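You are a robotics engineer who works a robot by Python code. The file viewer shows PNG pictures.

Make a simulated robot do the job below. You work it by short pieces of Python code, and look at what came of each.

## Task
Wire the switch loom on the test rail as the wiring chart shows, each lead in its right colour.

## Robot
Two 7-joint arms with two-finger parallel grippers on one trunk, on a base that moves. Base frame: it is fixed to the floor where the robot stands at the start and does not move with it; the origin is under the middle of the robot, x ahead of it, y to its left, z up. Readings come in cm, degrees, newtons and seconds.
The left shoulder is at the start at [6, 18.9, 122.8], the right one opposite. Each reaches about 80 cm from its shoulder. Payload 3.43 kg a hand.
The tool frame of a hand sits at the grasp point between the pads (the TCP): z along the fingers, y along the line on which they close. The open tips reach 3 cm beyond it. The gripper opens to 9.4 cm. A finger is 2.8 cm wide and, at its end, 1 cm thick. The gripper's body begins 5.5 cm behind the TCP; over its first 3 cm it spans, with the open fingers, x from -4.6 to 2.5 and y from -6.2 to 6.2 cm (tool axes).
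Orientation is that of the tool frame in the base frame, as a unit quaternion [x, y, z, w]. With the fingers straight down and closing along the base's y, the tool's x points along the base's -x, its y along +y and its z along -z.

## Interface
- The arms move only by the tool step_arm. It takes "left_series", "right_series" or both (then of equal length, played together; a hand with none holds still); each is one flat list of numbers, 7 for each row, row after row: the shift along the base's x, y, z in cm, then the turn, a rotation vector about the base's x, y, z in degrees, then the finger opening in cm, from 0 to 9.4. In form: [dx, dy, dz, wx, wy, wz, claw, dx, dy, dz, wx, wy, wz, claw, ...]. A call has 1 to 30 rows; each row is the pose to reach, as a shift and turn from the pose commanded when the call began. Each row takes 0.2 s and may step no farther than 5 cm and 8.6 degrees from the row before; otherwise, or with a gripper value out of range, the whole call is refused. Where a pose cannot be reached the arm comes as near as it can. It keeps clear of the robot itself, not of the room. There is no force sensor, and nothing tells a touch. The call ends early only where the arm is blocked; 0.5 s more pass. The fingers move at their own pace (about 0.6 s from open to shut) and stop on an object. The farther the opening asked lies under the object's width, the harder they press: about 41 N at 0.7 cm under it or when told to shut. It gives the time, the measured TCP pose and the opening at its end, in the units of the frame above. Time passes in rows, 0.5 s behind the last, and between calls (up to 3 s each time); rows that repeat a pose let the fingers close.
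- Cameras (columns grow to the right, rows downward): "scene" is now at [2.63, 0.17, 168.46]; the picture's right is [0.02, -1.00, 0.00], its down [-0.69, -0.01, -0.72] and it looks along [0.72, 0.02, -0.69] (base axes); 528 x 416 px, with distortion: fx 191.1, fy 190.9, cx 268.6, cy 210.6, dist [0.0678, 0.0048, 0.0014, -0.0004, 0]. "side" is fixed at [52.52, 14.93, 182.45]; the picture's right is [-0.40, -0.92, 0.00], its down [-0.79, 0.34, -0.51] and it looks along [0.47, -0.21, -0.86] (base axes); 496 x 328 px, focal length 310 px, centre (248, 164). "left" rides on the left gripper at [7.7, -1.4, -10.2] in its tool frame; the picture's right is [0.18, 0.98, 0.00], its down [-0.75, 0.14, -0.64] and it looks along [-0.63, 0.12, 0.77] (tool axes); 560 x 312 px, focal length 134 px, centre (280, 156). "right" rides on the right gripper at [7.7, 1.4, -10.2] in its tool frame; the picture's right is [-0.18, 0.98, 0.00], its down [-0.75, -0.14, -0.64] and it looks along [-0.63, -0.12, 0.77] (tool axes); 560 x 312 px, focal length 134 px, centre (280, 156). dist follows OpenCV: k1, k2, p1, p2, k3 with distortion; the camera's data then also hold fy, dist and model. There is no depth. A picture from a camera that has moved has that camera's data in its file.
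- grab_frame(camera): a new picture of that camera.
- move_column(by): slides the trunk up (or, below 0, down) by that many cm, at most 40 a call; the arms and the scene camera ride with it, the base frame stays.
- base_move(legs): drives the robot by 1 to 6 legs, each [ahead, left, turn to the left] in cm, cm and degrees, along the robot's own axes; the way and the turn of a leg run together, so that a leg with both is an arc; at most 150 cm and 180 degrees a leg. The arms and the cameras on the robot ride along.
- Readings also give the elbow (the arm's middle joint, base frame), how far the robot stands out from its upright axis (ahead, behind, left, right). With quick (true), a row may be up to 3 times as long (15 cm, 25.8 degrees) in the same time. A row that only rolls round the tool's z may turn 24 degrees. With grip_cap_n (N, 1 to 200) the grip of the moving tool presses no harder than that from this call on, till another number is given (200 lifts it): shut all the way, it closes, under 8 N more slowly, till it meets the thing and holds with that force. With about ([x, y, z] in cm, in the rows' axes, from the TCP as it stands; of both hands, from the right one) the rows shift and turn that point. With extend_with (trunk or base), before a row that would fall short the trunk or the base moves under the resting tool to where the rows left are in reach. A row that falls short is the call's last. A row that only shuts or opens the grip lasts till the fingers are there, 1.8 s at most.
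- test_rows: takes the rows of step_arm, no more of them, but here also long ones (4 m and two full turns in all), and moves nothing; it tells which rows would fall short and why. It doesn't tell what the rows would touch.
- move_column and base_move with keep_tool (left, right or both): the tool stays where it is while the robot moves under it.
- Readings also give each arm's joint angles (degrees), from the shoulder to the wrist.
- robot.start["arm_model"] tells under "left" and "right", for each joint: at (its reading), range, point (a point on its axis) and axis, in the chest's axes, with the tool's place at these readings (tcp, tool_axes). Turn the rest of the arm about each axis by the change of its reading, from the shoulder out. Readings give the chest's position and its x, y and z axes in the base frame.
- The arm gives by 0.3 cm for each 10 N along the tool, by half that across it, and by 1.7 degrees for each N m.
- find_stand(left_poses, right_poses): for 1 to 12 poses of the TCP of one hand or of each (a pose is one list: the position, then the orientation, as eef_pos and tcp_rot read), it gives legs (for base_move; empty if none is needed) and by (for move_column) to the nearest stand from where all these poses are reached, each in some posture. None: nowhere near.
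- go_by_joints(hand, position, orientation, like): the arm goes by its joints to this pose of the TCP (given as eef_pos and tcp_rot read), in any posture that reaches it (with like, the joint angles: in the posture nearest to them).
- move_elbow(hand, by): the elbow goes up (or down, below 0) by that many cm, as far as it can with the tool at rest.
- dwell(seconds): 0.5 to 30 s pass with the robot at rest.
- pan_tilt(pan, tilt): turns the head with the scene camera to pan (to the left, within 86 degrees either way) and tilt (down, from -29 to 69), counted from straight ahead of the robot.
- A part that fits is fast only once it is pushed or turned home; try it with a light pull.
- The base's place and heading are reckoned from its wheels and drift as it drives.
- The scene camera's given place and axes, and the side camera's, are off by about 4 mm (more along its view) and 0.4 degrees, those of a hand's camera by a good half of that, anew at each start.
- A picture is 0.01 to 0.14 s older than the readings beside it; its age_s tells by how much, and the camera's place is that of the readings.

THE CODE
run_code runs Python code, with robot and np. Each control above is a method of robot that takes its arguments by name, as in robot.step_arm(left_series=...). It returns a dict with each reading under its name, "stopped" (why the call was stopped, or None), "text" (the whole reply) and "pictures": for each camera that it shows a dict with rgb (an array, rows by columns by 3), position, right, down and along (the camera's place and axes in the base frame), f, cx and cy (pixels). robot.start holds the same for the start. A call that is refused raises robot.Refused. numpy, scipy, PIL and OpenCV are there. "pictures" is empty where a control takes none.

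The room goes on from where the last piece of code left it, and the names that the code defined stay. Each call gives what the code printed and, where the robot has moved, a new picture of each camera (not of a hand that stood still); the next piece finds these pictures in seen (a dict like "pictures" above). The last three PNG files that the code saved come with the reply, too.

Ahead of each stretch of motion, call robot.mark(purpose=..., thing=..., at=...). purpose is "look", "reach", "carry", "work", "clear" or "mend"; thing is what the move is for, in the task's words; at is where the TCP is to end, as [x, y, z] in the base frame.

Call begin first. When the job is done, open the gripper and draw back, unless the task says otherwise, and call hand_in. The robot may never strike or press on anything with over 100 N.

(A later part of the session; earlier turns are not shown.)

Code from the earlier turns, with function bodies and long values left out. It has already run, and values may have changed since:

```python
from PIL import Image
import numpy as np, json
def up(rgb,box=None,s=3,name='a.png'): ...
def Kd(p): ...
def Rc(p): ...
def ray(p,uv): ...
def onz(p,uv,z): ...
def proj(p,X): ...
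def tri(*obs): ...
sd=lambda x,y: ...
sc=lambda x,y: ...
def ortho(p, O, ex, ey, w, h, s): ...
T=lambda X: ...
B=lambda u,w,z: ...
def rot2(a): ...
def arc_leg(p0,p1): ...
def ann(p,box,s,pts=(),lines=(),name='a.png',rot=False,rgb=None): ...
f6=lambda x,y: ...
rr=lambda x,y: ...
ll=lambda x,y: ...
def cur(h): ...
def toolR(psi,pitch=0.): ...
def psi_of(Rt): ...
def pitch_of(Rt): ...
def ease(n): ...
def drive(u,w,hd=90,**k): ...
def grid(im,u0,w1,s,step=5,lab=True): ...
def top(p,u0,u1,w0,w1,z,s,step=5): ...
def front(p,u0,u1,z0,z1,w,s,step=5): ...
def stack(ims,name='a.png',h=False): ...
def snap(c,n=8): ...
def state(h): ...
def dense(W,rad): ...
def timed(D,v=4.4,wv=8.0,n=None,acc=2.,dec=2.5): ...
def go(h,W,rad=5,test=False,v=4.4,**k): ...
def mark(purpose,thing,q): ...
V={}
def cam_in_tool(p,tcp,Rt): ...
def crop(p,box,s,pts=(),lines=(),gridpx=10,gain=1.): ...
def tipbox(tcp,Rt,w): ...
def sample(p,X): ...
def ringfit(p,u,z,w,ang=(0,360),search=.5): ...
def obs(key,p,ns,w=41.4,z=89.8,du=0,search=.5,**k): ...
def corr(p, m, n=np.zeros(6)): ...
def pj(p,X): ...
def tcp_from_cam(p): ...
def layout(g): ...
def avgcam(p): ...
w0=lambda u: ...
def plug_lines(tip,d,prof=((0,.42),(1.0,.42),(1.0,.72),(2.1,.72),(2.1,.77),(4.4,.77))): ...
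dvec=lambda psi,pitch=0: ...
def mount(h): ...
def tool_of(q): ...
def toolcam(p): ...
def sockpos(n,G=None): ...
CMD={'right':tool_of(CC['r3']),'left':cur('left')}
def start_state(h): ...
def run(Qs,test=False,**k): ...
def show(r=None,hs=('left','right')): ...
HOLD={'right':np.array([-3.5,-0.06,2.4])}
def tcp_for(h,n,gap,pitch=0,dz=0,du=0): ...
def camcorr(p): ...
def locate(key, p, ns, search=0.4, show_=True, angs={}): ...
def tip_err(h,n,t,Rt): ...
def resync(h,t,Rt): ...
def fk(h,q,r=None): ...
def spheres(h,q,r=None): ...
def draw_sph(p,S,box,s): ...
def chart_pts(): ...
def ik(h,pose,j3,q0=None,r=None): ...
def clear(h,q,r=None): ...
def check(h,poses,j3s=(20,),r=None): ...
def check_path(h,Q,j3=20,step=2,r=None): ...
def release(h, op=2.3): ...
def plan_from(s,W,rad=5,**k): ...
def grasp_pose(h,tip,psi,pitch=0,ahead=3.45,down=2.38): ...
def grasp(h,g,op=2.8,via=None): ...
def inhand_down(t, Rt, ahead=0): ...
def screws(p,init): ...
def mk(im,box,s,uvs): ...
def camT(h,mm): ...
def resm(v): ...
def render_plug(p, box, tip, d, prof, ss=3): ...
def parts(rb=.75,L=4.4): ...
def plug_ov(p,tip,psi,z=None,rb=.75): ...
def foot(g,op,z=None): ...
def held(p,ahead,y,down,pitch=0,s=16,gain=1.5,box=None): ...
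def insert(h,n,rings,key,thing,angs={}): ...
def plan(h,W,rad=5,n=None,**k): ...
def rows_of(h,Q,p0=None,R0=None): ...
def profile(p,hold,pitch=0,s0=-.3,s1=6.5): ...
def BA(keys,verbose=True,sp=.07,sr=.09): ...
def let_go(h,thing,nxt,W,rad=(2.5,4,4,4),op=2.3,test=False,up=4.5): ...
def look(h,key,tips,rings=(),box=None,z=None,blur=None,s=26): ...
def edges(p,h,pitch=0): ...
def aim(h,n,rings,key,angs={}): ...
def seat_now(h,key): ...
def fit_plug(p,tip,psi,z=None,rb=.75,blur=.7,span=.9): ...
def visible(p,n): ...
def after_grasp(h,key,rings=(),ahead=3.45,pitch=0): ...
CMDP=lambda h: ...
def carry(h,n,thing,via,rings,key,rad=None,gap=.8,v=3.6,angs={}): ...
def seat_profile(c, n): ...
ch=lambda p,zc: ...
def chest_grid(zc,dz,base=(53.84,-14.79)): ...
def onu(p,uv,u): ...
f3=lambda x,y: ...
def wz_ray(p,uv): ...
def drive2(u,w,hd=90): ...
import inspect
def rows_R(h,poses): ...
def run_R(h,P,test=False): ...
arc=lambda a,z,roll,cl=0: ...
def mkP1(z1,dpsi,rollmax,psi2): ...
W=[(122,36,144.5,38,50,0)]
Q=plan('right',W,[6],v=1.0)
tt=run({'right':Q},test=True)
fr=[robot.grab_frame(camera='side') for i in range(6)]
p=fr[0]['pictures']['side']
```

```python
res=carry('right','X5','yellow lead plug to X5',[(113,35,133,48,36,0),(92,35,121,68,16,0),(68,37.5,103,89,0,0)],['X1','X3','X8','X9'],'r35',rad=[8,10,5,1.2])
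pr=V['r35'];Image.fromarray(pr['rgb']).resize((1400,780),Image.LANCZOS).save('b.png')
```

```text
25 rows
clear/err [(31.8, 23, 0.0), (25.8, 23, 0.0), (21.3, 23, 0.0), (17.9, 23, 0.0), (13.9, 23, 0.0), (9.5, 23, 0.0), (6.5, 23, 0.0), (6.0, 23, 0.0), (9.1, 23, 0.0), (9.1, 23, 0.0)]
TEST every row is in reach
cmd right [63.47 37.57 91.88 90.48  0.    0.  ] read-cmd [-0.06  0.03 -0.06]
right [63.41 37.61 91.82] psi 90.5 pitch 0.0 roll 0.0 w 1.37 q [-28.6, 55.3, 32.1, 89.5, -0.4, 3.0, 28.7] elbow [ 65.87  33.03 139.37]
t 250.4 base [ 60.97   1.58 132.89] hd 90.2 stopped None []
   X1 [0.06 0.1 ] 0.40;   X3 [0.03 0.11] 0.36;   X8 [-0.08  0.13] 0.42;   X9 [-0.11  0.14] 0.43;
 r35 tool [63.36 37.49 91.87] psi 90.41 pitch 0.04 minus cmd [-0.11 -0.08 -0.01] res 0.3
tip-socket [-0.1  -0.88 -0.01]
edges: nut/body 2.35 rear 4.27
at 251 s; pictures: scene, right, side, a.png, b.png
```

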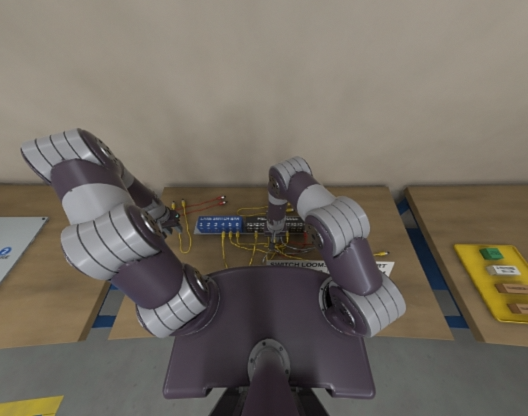

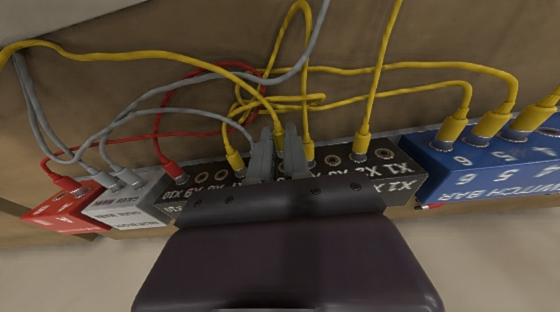

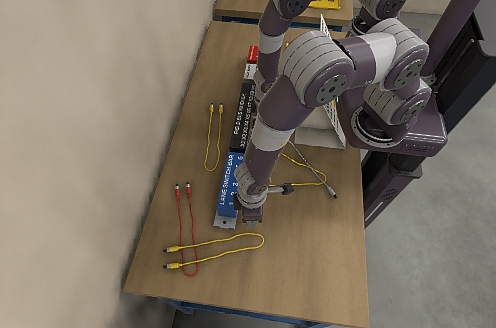

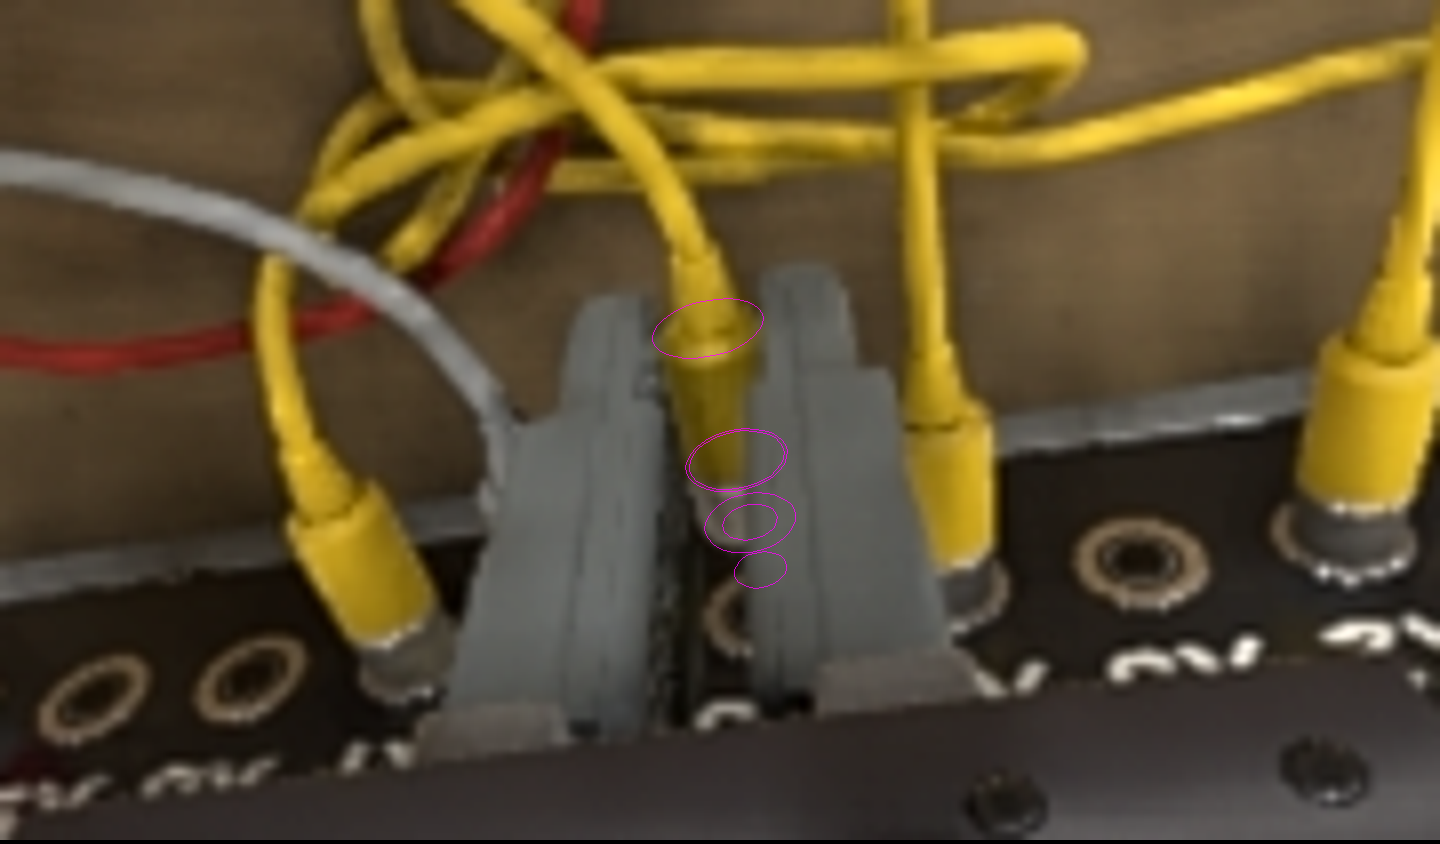

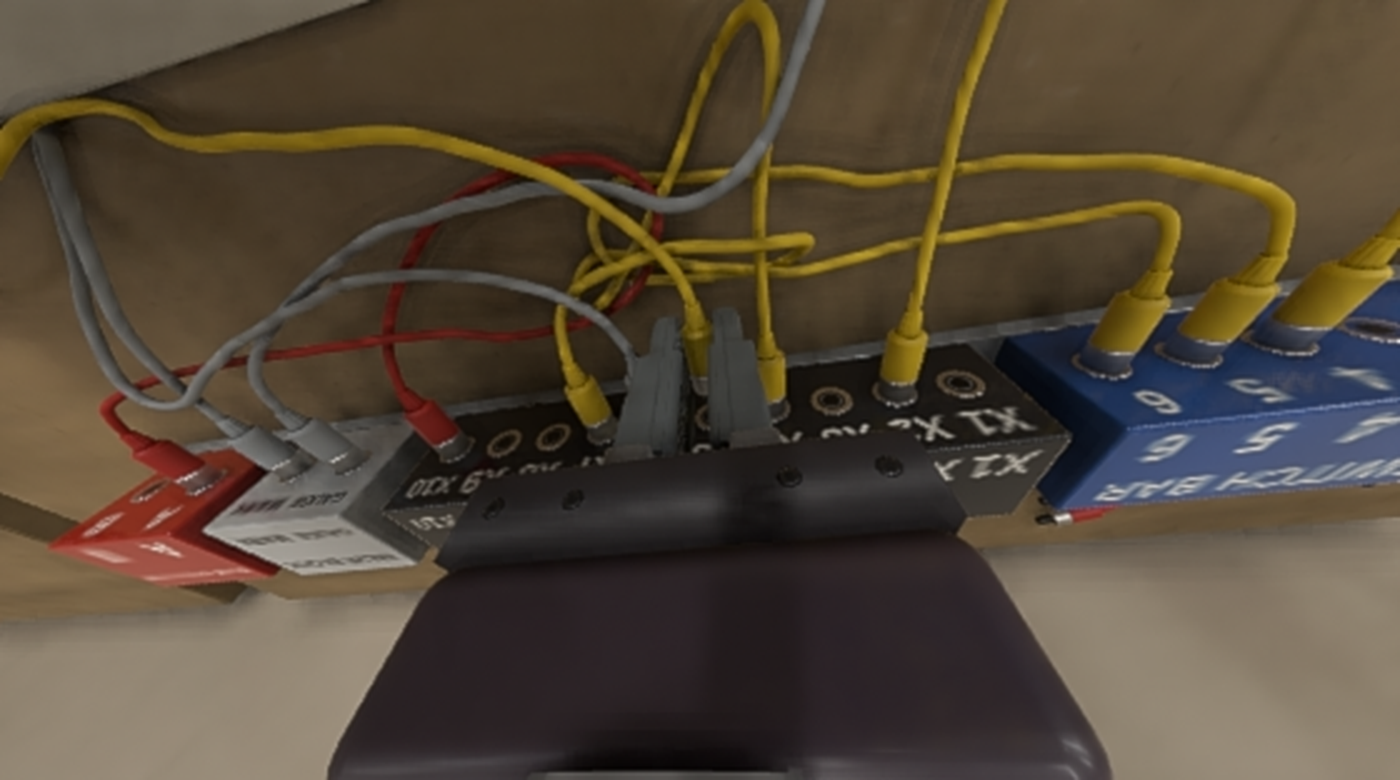

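```python
e=insert('right','X5',['X1','X3','X8','X9'],'r36','yellow lead plug in X5')
H=HOLD['right'];k='r36b' if e is not False else 'r36a'
stack([held(V[k],-H[0],H[1],H[2],0,s=8,box=(190,90,370,195))])
ps=snap('scene',20)
stack([top(ps,90,130,15,55,85.8,20)],'b.png',h=True)
```

```text
cmd right [63.45 39.22 91.88 90.48  0.    0.  ] read-cmd [ 0.05 -0.08  0.06]
right [63.5  39.14 91.94] psi 90.7 pitch -0.3 roll 0.0 w 1.37 q [-27.0, 56.5, 30.6, 87.2, 1.0, 6.0, 25.6] elbow [ 66.34  33.42 139.36]
t 251.8 base [ 60.98   1.57 132.92] hd 90.2 stopped None []

 r36a tool [63.48 38.91 91.97] psi 90.57 pitch -0.30 minus cmd [ 0.03 -0.32  0.09] res 0.4
tip-socket [0.02 0.52 0.07]
cmd right [63.46 39.17 91.88 90.48  0.    0.  ] read-cmd [0.15 0.34 0.03]
right [63.61 39.51 91.91] psi 90.4 pitch 0.2 roll 0.0 w 1.37 q [-26.9, 56.5, 30.6, 87.0, -0.4, 5.7, 27.0] elbow [ 66.58  33.82 139.02]
t 253.3 base [ 60.98   1.6  133.04] hd 90.2 stopped None []

 r36b tool [63.49 39.43 91.96] psi 90.48 pitch 0.17 minus cmd [0.03 0.26 0.07] res 0.2
tip-socket after pull [0.02 1.07 0.08]
at 253 s; pictures: scene, right, side, a.png, b.png
```

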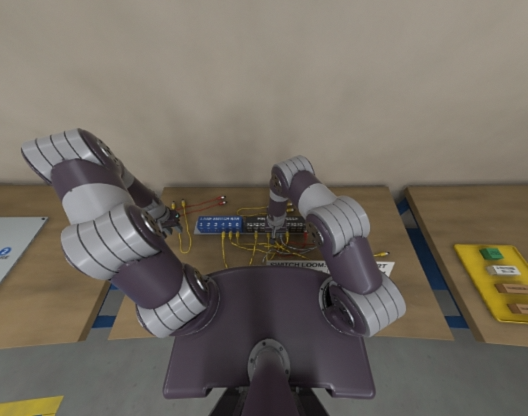

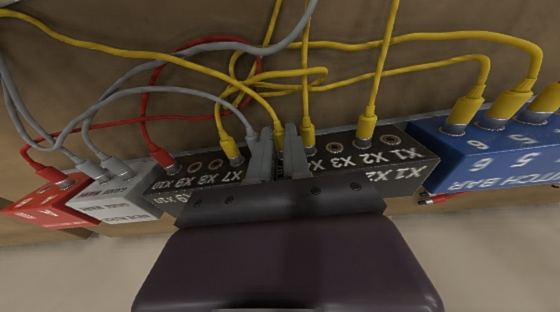

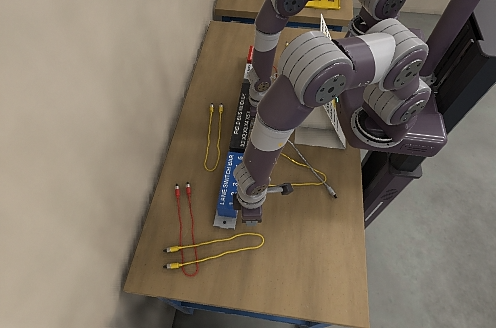

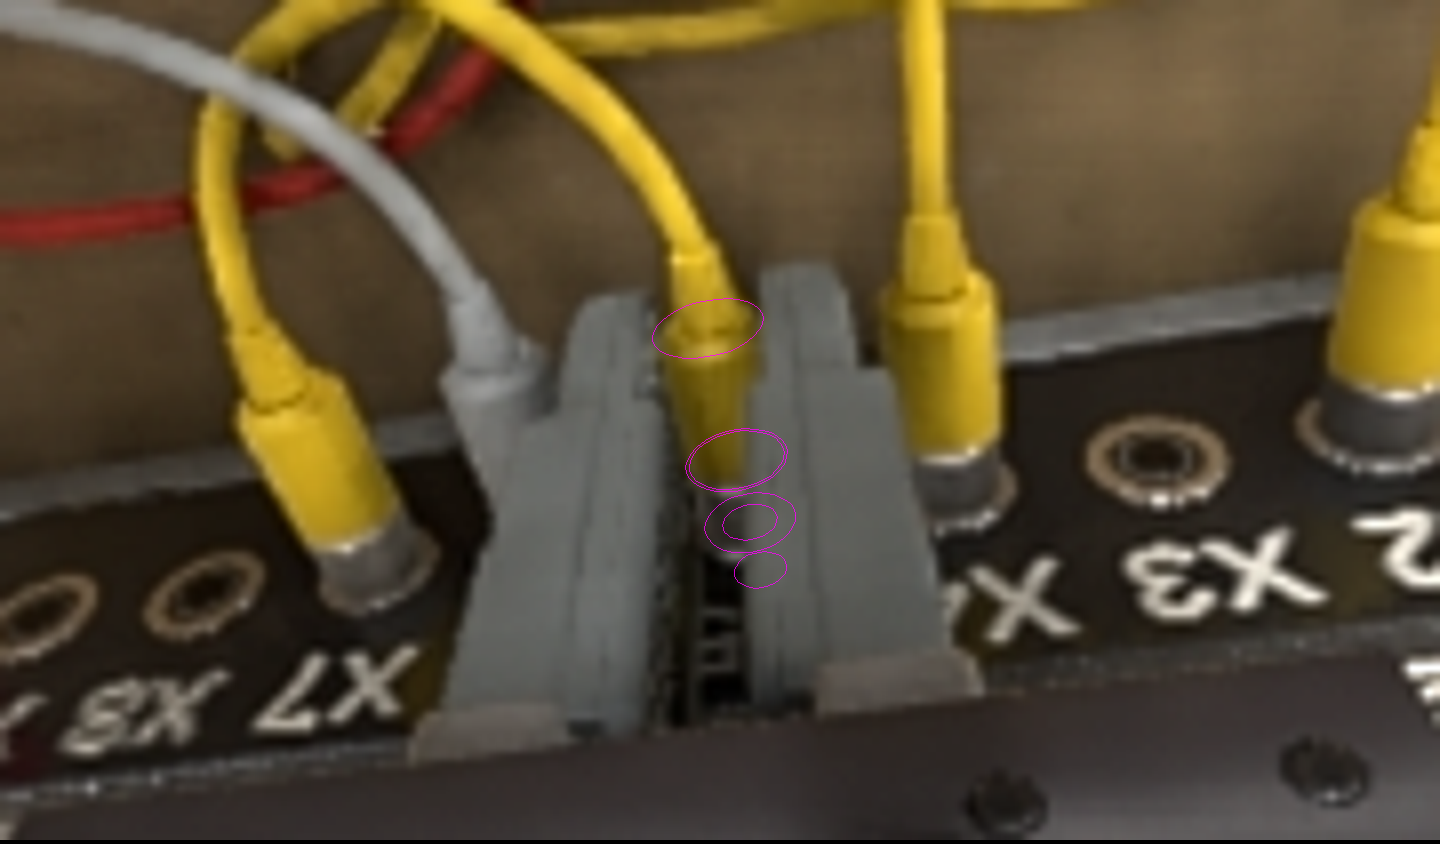

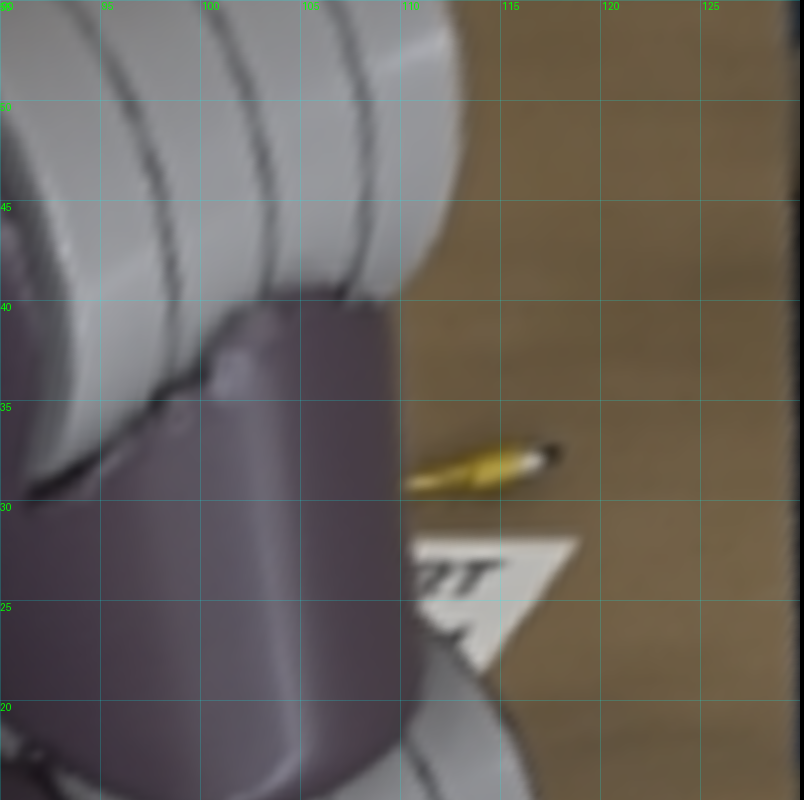

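```python
seat_now('right','r36b')
r=let_go('right','yellow lead plug in X5','yellow lead second plug',[(70,38,101,82,0,2.3),(106,33,101,22,0,3),(113.4,31.5,95.5,12,0,3)],rad=(2.5,4,4),op=2.05,up=5.5)
if not r['stopped']:
    o=look('right','r37',[((117.8,32.4),12)])
```

```text
clear/err [(10.1, 23, 0.0), (6.6, 23, 0.0), (6.4, 23, 0.01), (7.0, 23, 0.0), (7.1, 17, 0.0), (9.3, 23, 0.0), (9.3, 23, 0.0)]
16 rows
cmd right [63.49 39.43 91.96 90.48  0.    2.05] read-cmd [0.18 0.31 0.11]
right [63.67 39.74 92.07] psi 90.7 pitch 0.0 roll 0.0 w 2.09 q [-26.7, 56.6, 30.4, 86.8, 0.0, 6.1, 26.1] elbow [ 66.7   33.96 139.08]
t 254.3 base [ 60.98   1.57 132.89] hd 90.2 stopped None []
cmd right [113.4  31.5  95.5  12.    0.    3. ] read-cmd [ 0.15  0.02 -0.15]
right [113.55  31.52  95.35] psi 12.2 pitch 0.0 roll -0.1 w 2.99 q [54.9, 53.8, 27.7, 79.4, -0.1, 19.1, 23.2] elbow [103.76  24.35 140.29]
t 258.4 base [ 60.97   1.58 132.09] hd 90.2 stopped None []
tool [113.51  31.49  95.41] minus cmd [ 0.11 -0.01 -0.09]
plug tip [116.88  32.82] psi 9.2 cost 0.175
at 258 s; pictures: scene, right, side, a.png
```

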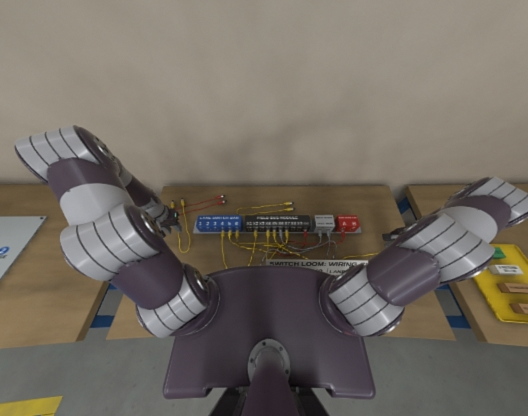

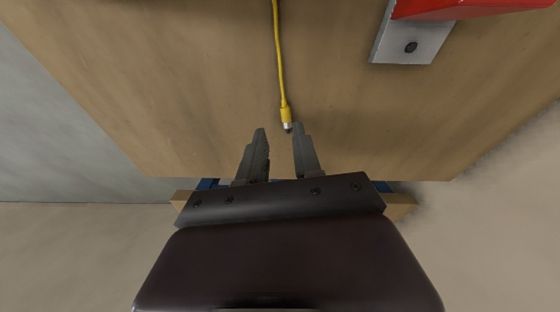

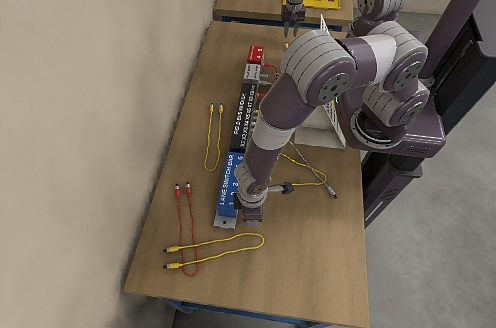

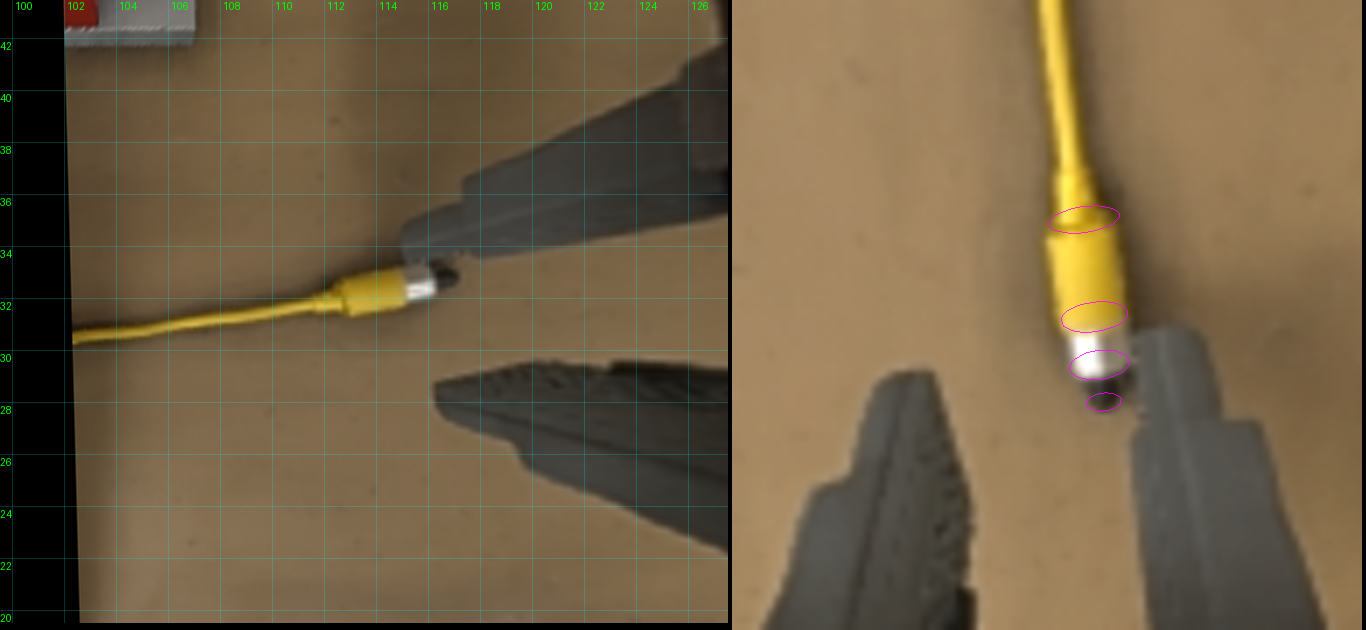

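```python
g=grasp_pose('right',*o[0],0,3.42,2.38);print(g)
mark('reach','yellow lead second plug',g);r=grasp('right',g,2.8)
after_grasp('right','r38')
H=HOLD['right'];stack([held(V['r38'],-H[0],H[1],H[2],0,s=8,box=(190,90,370,195))])
W=[(108,32.5,101,15,0,0),(85,35,119,55,0,0),(62,35,115,85,0,0)]
Q=plan('right',W,[6,10],v=4.2);print(len(Q));check_path('right',Q,15,3);tt=run({'right':Q},test=True)
```

```text
[113.5   32.34  88.19   9.17   0.  ]
7 rows
cmd right [113.5   32.34  88.19   9.17   0.     0.  ] read-cmd [-0.1   0.1   0.07]
right [113.39  32.43  88.26] psi 9.1 pitch 0.0 roll -0.1 w 1.34 q [53.7, 67.5, 26.5, 68.7, -0.3, 17.3, 27.5] elbow [104.13  25.6  133.52]
t 260.3 base [ 60.97   1.58 132.08] hd 90.2 stopped None []
tool [113.37  32.39  88.29] minus cmd [-0.13  0.06  0.09]
down 2.4271012924743256
edges: nut/body 2.23 rear 4.68
18
clear/err [(9.7, 2, 0.0), (7.2, 17, 0.0), (7.3, 16, 0.0), (12.8, 16, 0.0), (15.5, 16, 0.0), (13.8, 23, 0.0), (13.2, 23, 0.0)]
TEST every row is in reach
at 260 s; pictures: scene, right, side, a.png
```

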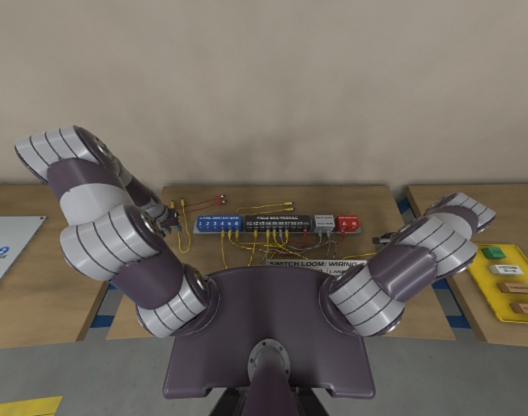

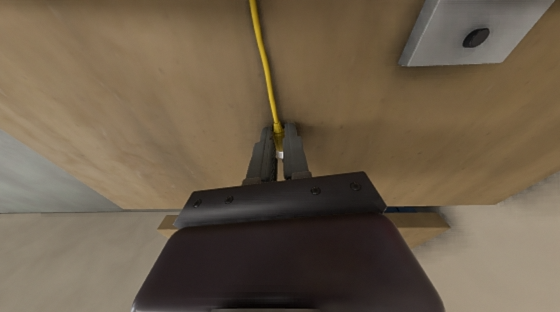

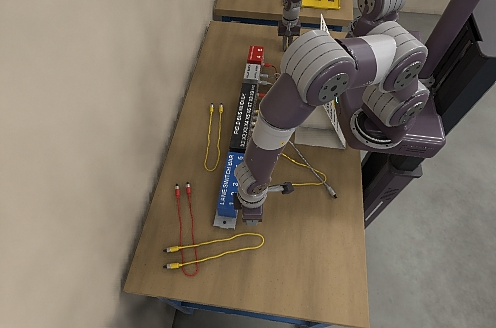

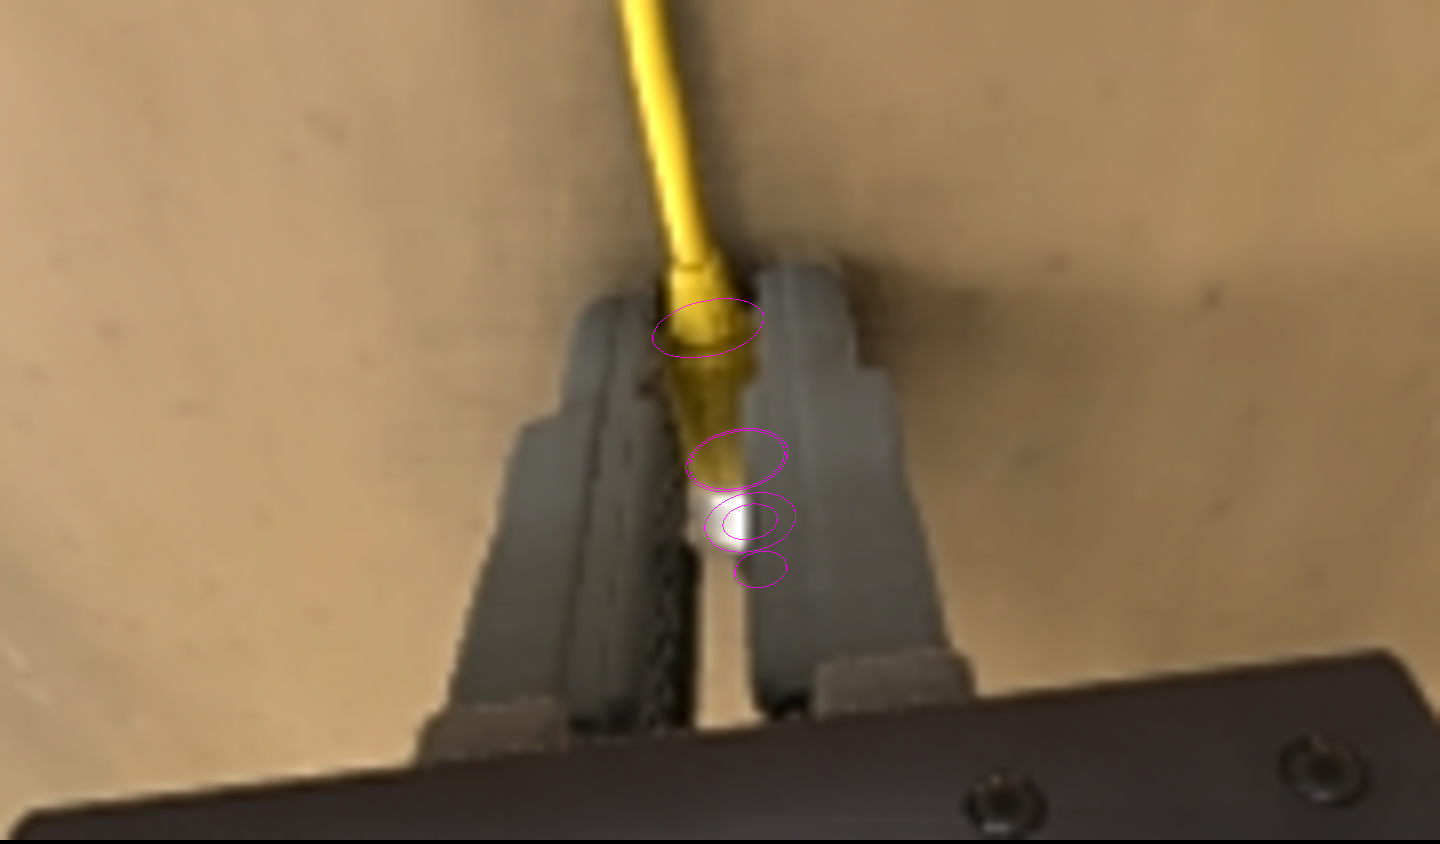

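```python
HOLD['right']=np.array([-3.5,-0.06,2.43])
mark('carry','yellow lead second plug to L3',tcp_for('right','L3',.8,0));r=run({'right':Q})
if not r['stopped']:
    r=drive2(47,2.5);show(r)
    ps=snap('scene',10);pd=snap('side',10);pr=snap('right',8)
    stack([top(ps,0,110,0,72,85.7,11),top(pd,0,110,0,72,85.7,11)],'a.png')
    Image.fromarray(pr['rgb']).resize((1400,780),Image.LANCZOS).save('b.png')
```

```text
cmd right [ 62.  35. 115.  85.   0.   0.] read-cmd [-0.06  0.1   0.01]
right [ 61.94  35.1  115.01] psi 85.1 pitch 0.2 roll 0.2 w 1.33 q [-32.9, 13.0, 27.0, 110.8, 0.1, 29.0, 38.0] elbow [ 70.66  21.32 157.33]
t 265.1 base [ 60.97   1.58 132.09] hd 90.2 stopped None []
left [  7.78  36.96 103.85] psi 99.7 pitch 0.2 roll 0.0 w 2.91 q [35.0, 31.4, 32.2, 100.5, -0.5, 15.6, -24.9] elbow [ 14.25  28.   149.66]
right [ 47.75  36.17 114.97] psi 84.9 pitch 0.2 roll 0.1 w 1.33 q [-32.8, 13.0, 27.0, 110.8, 0.1, 29.0, 38.0] elbow [ 56.8   22.22 157.23]
t 267.1 base [ 46.73   2.39 132.06] hd 90.1 stopped None []
right read-cmd [-0.08  0.36 -0.03] 0.007959041930121202
left read-cmd [-0.05  0.08 -0.15] -0.18380001205042618
left [  7.78  36.96 103.85] psi 99.7 pitch 0.2 roll 0.0 w 2.91 q [35.0, 31.4, 32.2, 100.5, -0.5, 15.6, -24.9] elbow [ 14.25  28.   149.66]
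right [ 47.75  36.17 114.97] psi 84.9 pitch 0.2 roll 0.1 w 1.33 q [-32.8, 13.0, 27.0, 110.8, 0.1, 29.0, 38.0] elbow [ 56.8   22.22 157.23]
t 267.1 base [ 46.73   2.39 132.06] hd 90.1 stopped None []
at 268 s; pictures: scene, right, left, side, a.png, b.png
```

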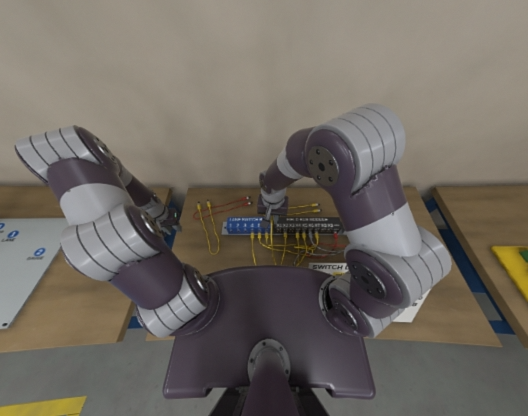

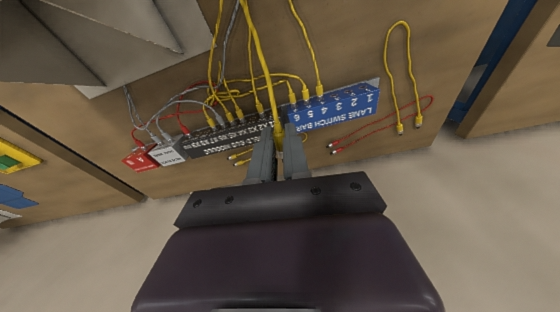

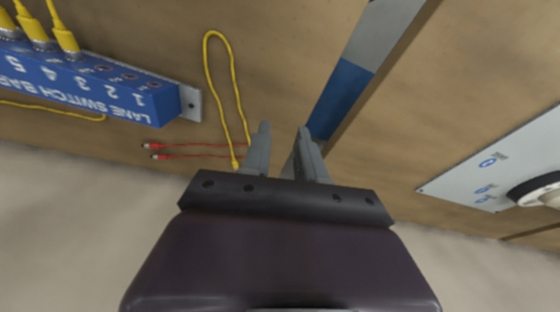

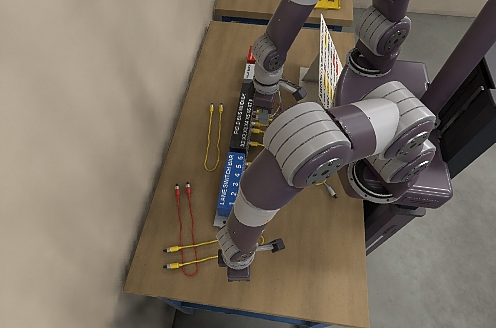

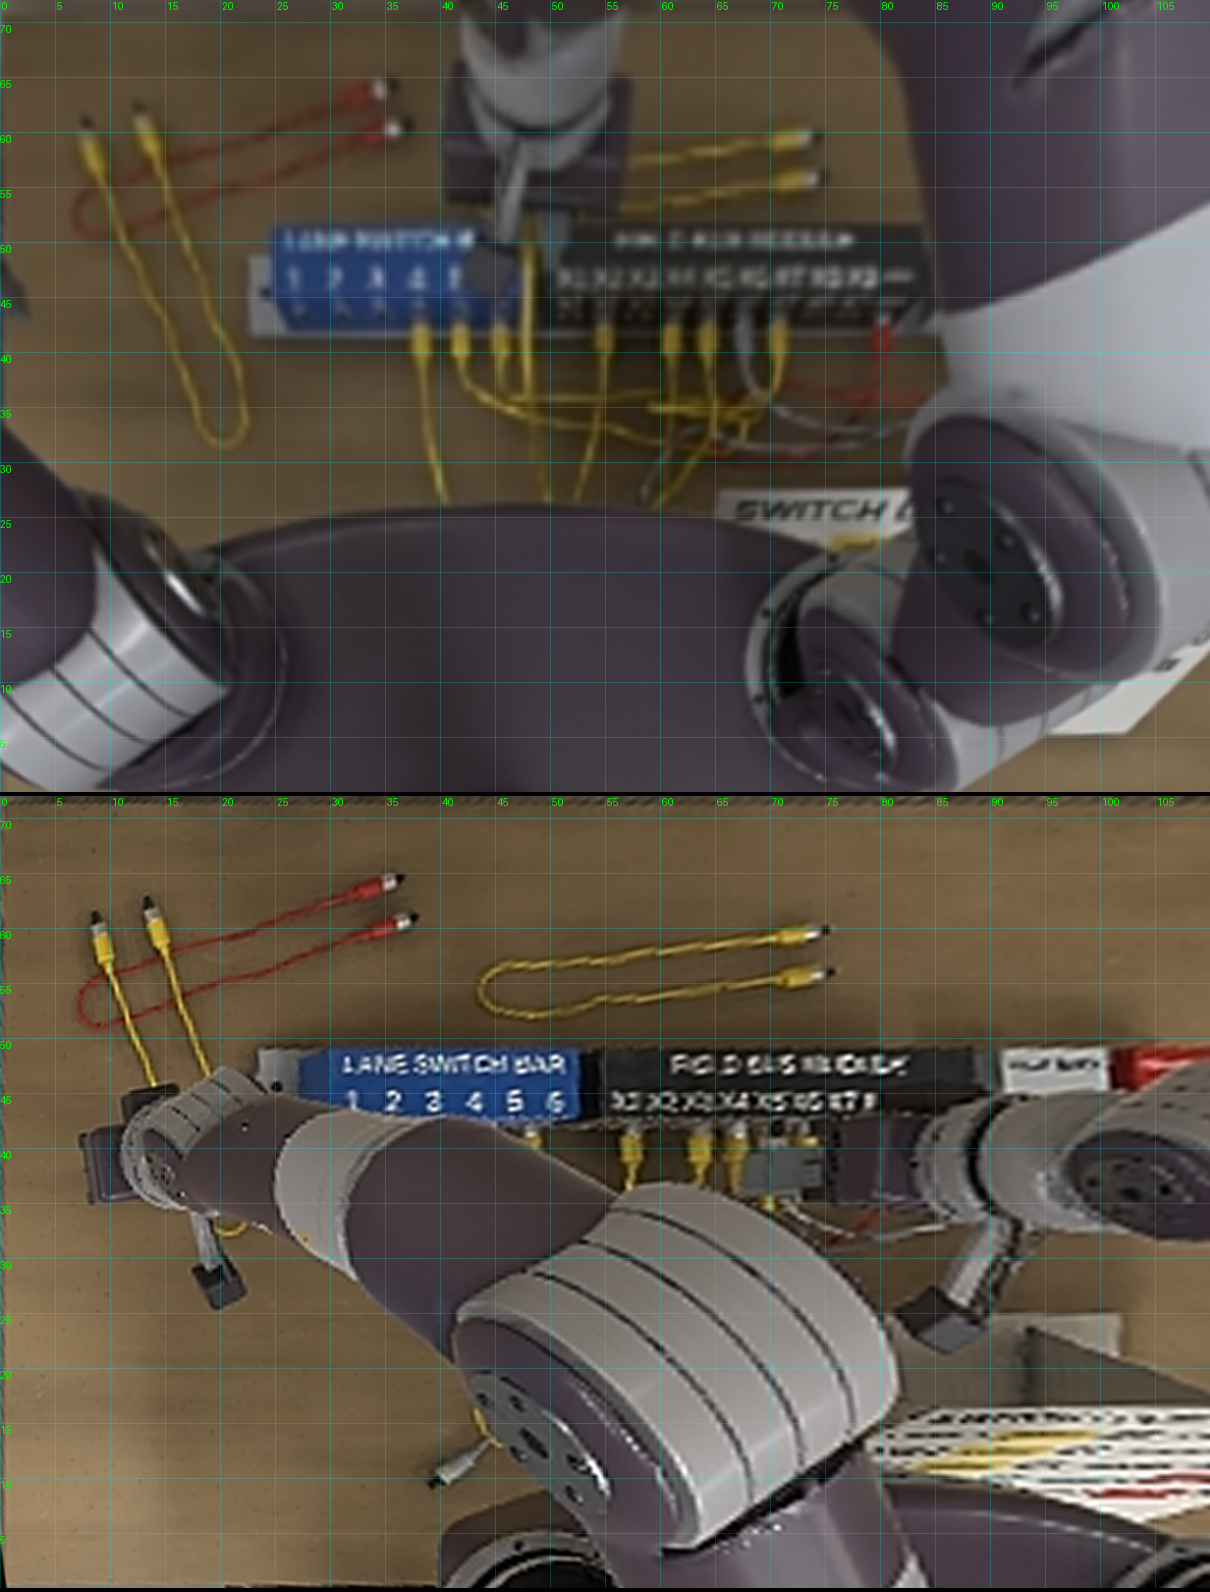

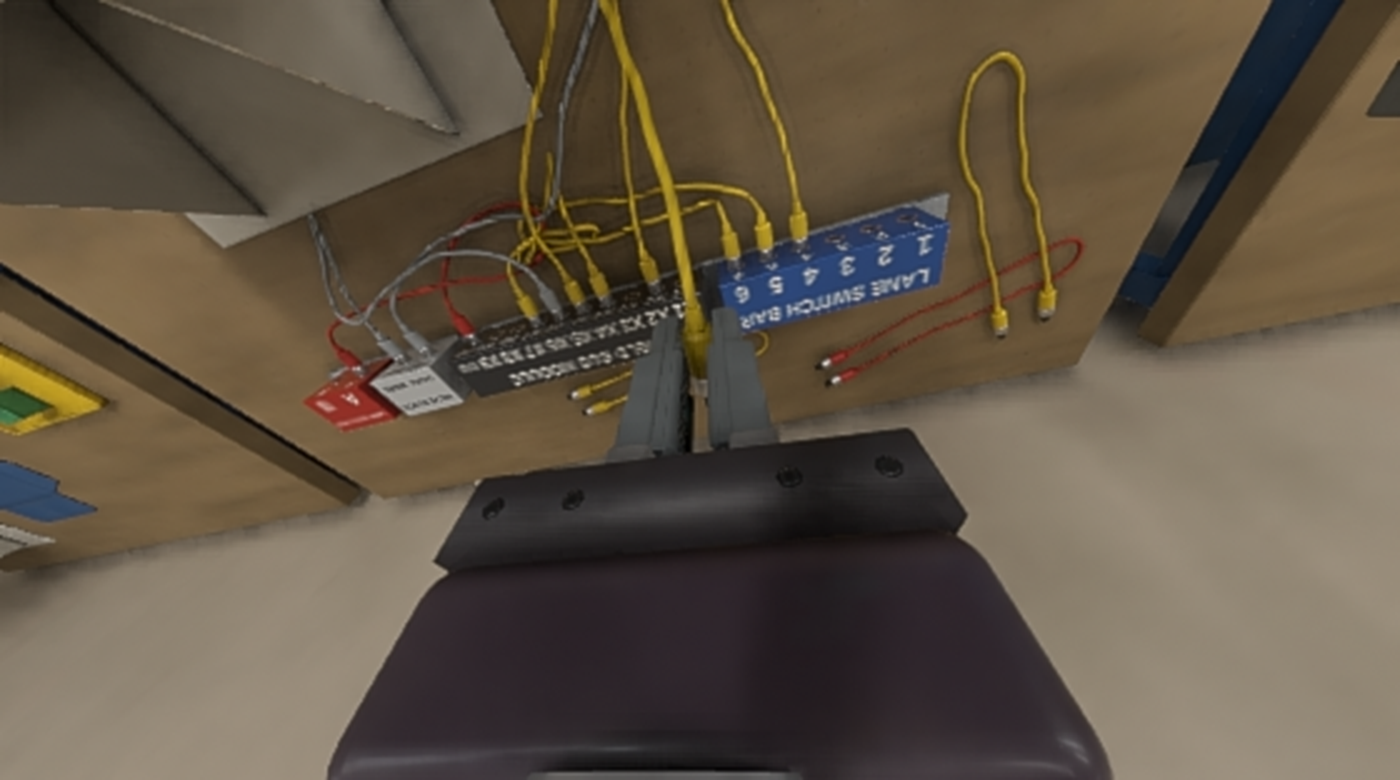

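```python
pr=snap('right',12);pl=snap('left',12)
try:
    t,Rt=locate('l39',pl,['L1','L2','L3'],search=.8)
except Exception as e: print(e)
c=camcorr(pr)
stack([front(c,22,82,84,95,41.84,22) if False else top(c,20,84,34,52,89.46,20,2), top(camcorr(pl),20,50,34,52,89.46,20,2)])
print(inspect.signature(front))
```

```text
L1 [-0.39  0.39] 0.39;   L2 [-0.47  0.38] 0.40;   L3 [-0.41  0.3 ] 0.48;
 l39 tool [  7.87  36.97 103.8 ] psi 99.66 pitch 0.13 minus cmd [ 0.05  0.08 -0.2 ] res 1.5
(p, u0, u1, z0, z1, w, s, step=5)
at 268 s; pictures: a.png
```

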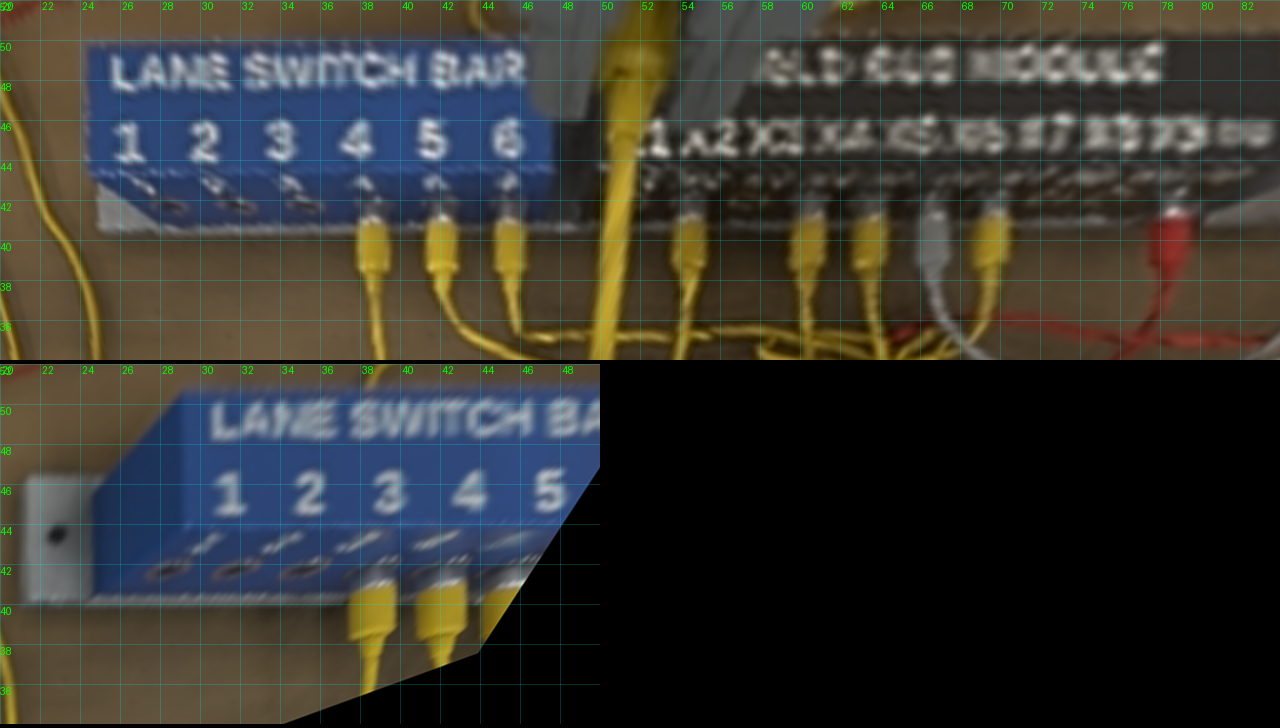

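```python
CMD['right']=(.5*CMD['right'][0]+.5*tool_of(c)[0],CMD['right'][1])
res=carry('right','L3','yellow lead second plug to L3',[(36,36.5,102,90,0,0)],['L1','X1','X3'],'r40',rad=[5,1.2])
pr=V['r40'];Image.fromarray(pr['rgb']).resize((1400,780),Image.LANCZOS).save('b.png')
```

```text
10 rows
clear/err [(17.2, 16, 0.0), (19.0, 16, 0.0), (23.0, 17, 0.0), (20.5, 12, 0.0), (20.5, 12, 0.0)]
TEST every row is in reach
cmd right [35.28 37.29 91.89 90.48  0.    0.  ] read-cmd [ 0.15  0.22 -0.04]
right [35.42 37.51 91.85] psi 90.2 pitch 0.0 roll 0.0 w 1.33 q [-46.3, 60.1, 28.2, 72.9, -0.5, 18.6, 46.5] elbow [ 44.13  29.32 136.86]
t 270.4 base [ 46.75   2.39 132.06] hd 90.1 stopped None []
   L1 [0.09 0.23] 0.24;   X1 [-0.29  0.21] 0.48;   X3 [-0.39  0.23] 0.83;
 r40 tool [35.37 37.31 91.91] psi 90.31 pitch 0.13 minus cmd [0.09 0.02 0.01] res 0.1
tip-socket [ 0.11 -0.78  0.02]
edges: nut/body 2.29 rear 4.19
at 270 s; pictures: scene, right, side, a.png, b.png
```

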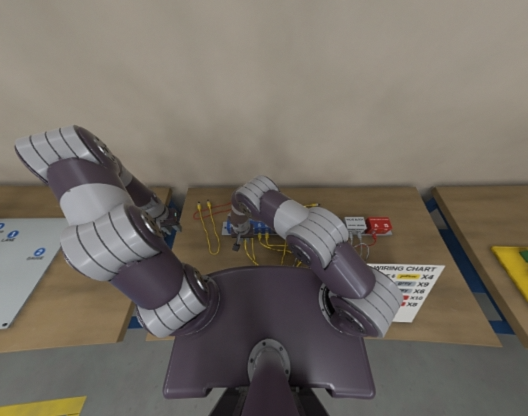

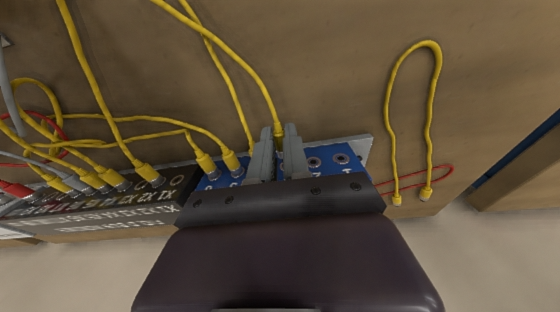

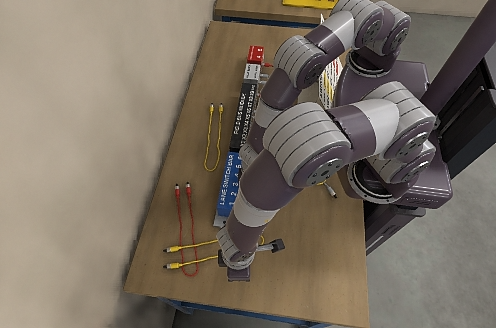

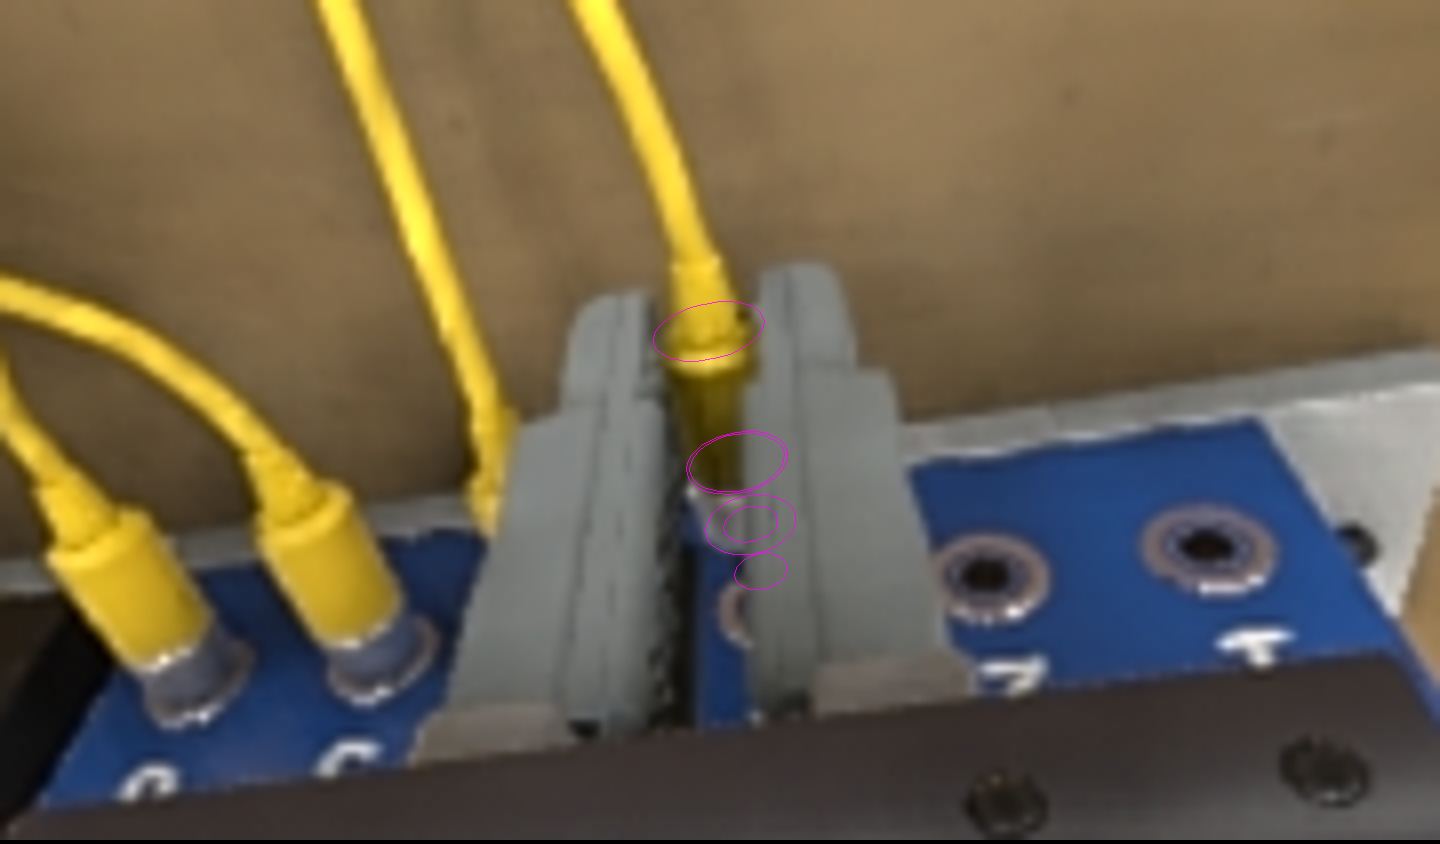

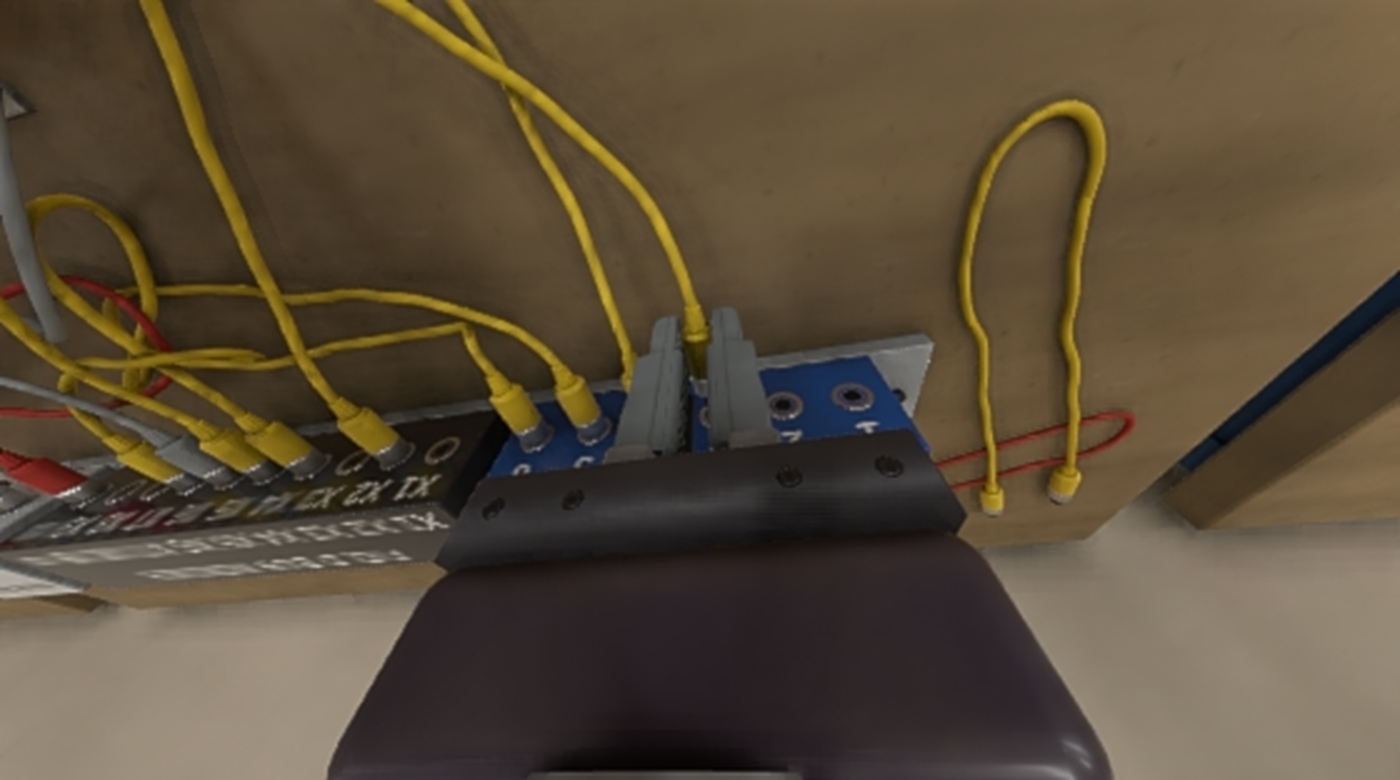

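```python
t,Rt=locate('r40',V['r40'],['L1','L2','X1']);resync('right',t,Rt);print(tip_err('right','L3',t,Rt))
e=insert('right','L3',['L1','L2','X1'],'r41','yellow lead plug in L3')
H=HOLD['right'];k='r41b' if e is not False else 'r41a'
stack([held(V[k],-H[0],H[1],H[2],0,s=8,box=(190,90,370,195))])
```

```text
L1 [0.09 0.23] 0.24;   L2 [0.05 0.22] 0.43;   X1 [-0.29  0.21] 0.48;
 r40 tool [35.36 37.31 91.91] psi 90.30 pitch 0.13 minus cmd [-0.01  0.    0.  ] res 0.4
[ 0.11 -0.78  0.02]
cmd right [35.26 38.94 91.89 90.48 -0.    0.  ] read-cmd [ 0.04 -0.09  0.06]
right [35.31 38.85 91.95] psi 90.2 pitch -0.2 roll -0.3 w 1.34 q [-45.1, 61.9, 26.7, 70.5, -0.3, 21.1, 45.1] elbow [ 44.54  29.63 136.67]
t 271.7 base [ 46.75   2.38 132.09] hd 90.1 stopped None []

 r41a tool [35.24 38.55 91.97] psi 90.23 pitch -0.14 minus cmd [-0.02 -0.39  0.08] res 0.5
tip-socket [-0.    0.45  0.07]
cmd right [35.27 38.89 91.89 90.48 -0.    0.  ] read-cmd [-0.1   0.43  0.07]
right [35.17 39.32 91.96] psi 90.0 pitch 0.3 roll -0.0 w 1.34 q [-44.9, 61.8, 26.7, 70.4, -0.8, 20.7, 45.5] elbow [ 44.75  29.69 136.68]
t 273.4 base [ 46.75   2.42 132.16] hd 90.1 stopped None []

 r41b tool [35.23 39.11 91.94] psi 90.03 pitch 0.25 minus cmd [-0.03  0.22  0.04] res 0.2
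tip-socket after pull [-0.01  1.03  0.06]
at 273 s; pictures: scene, right, side, a.png
```

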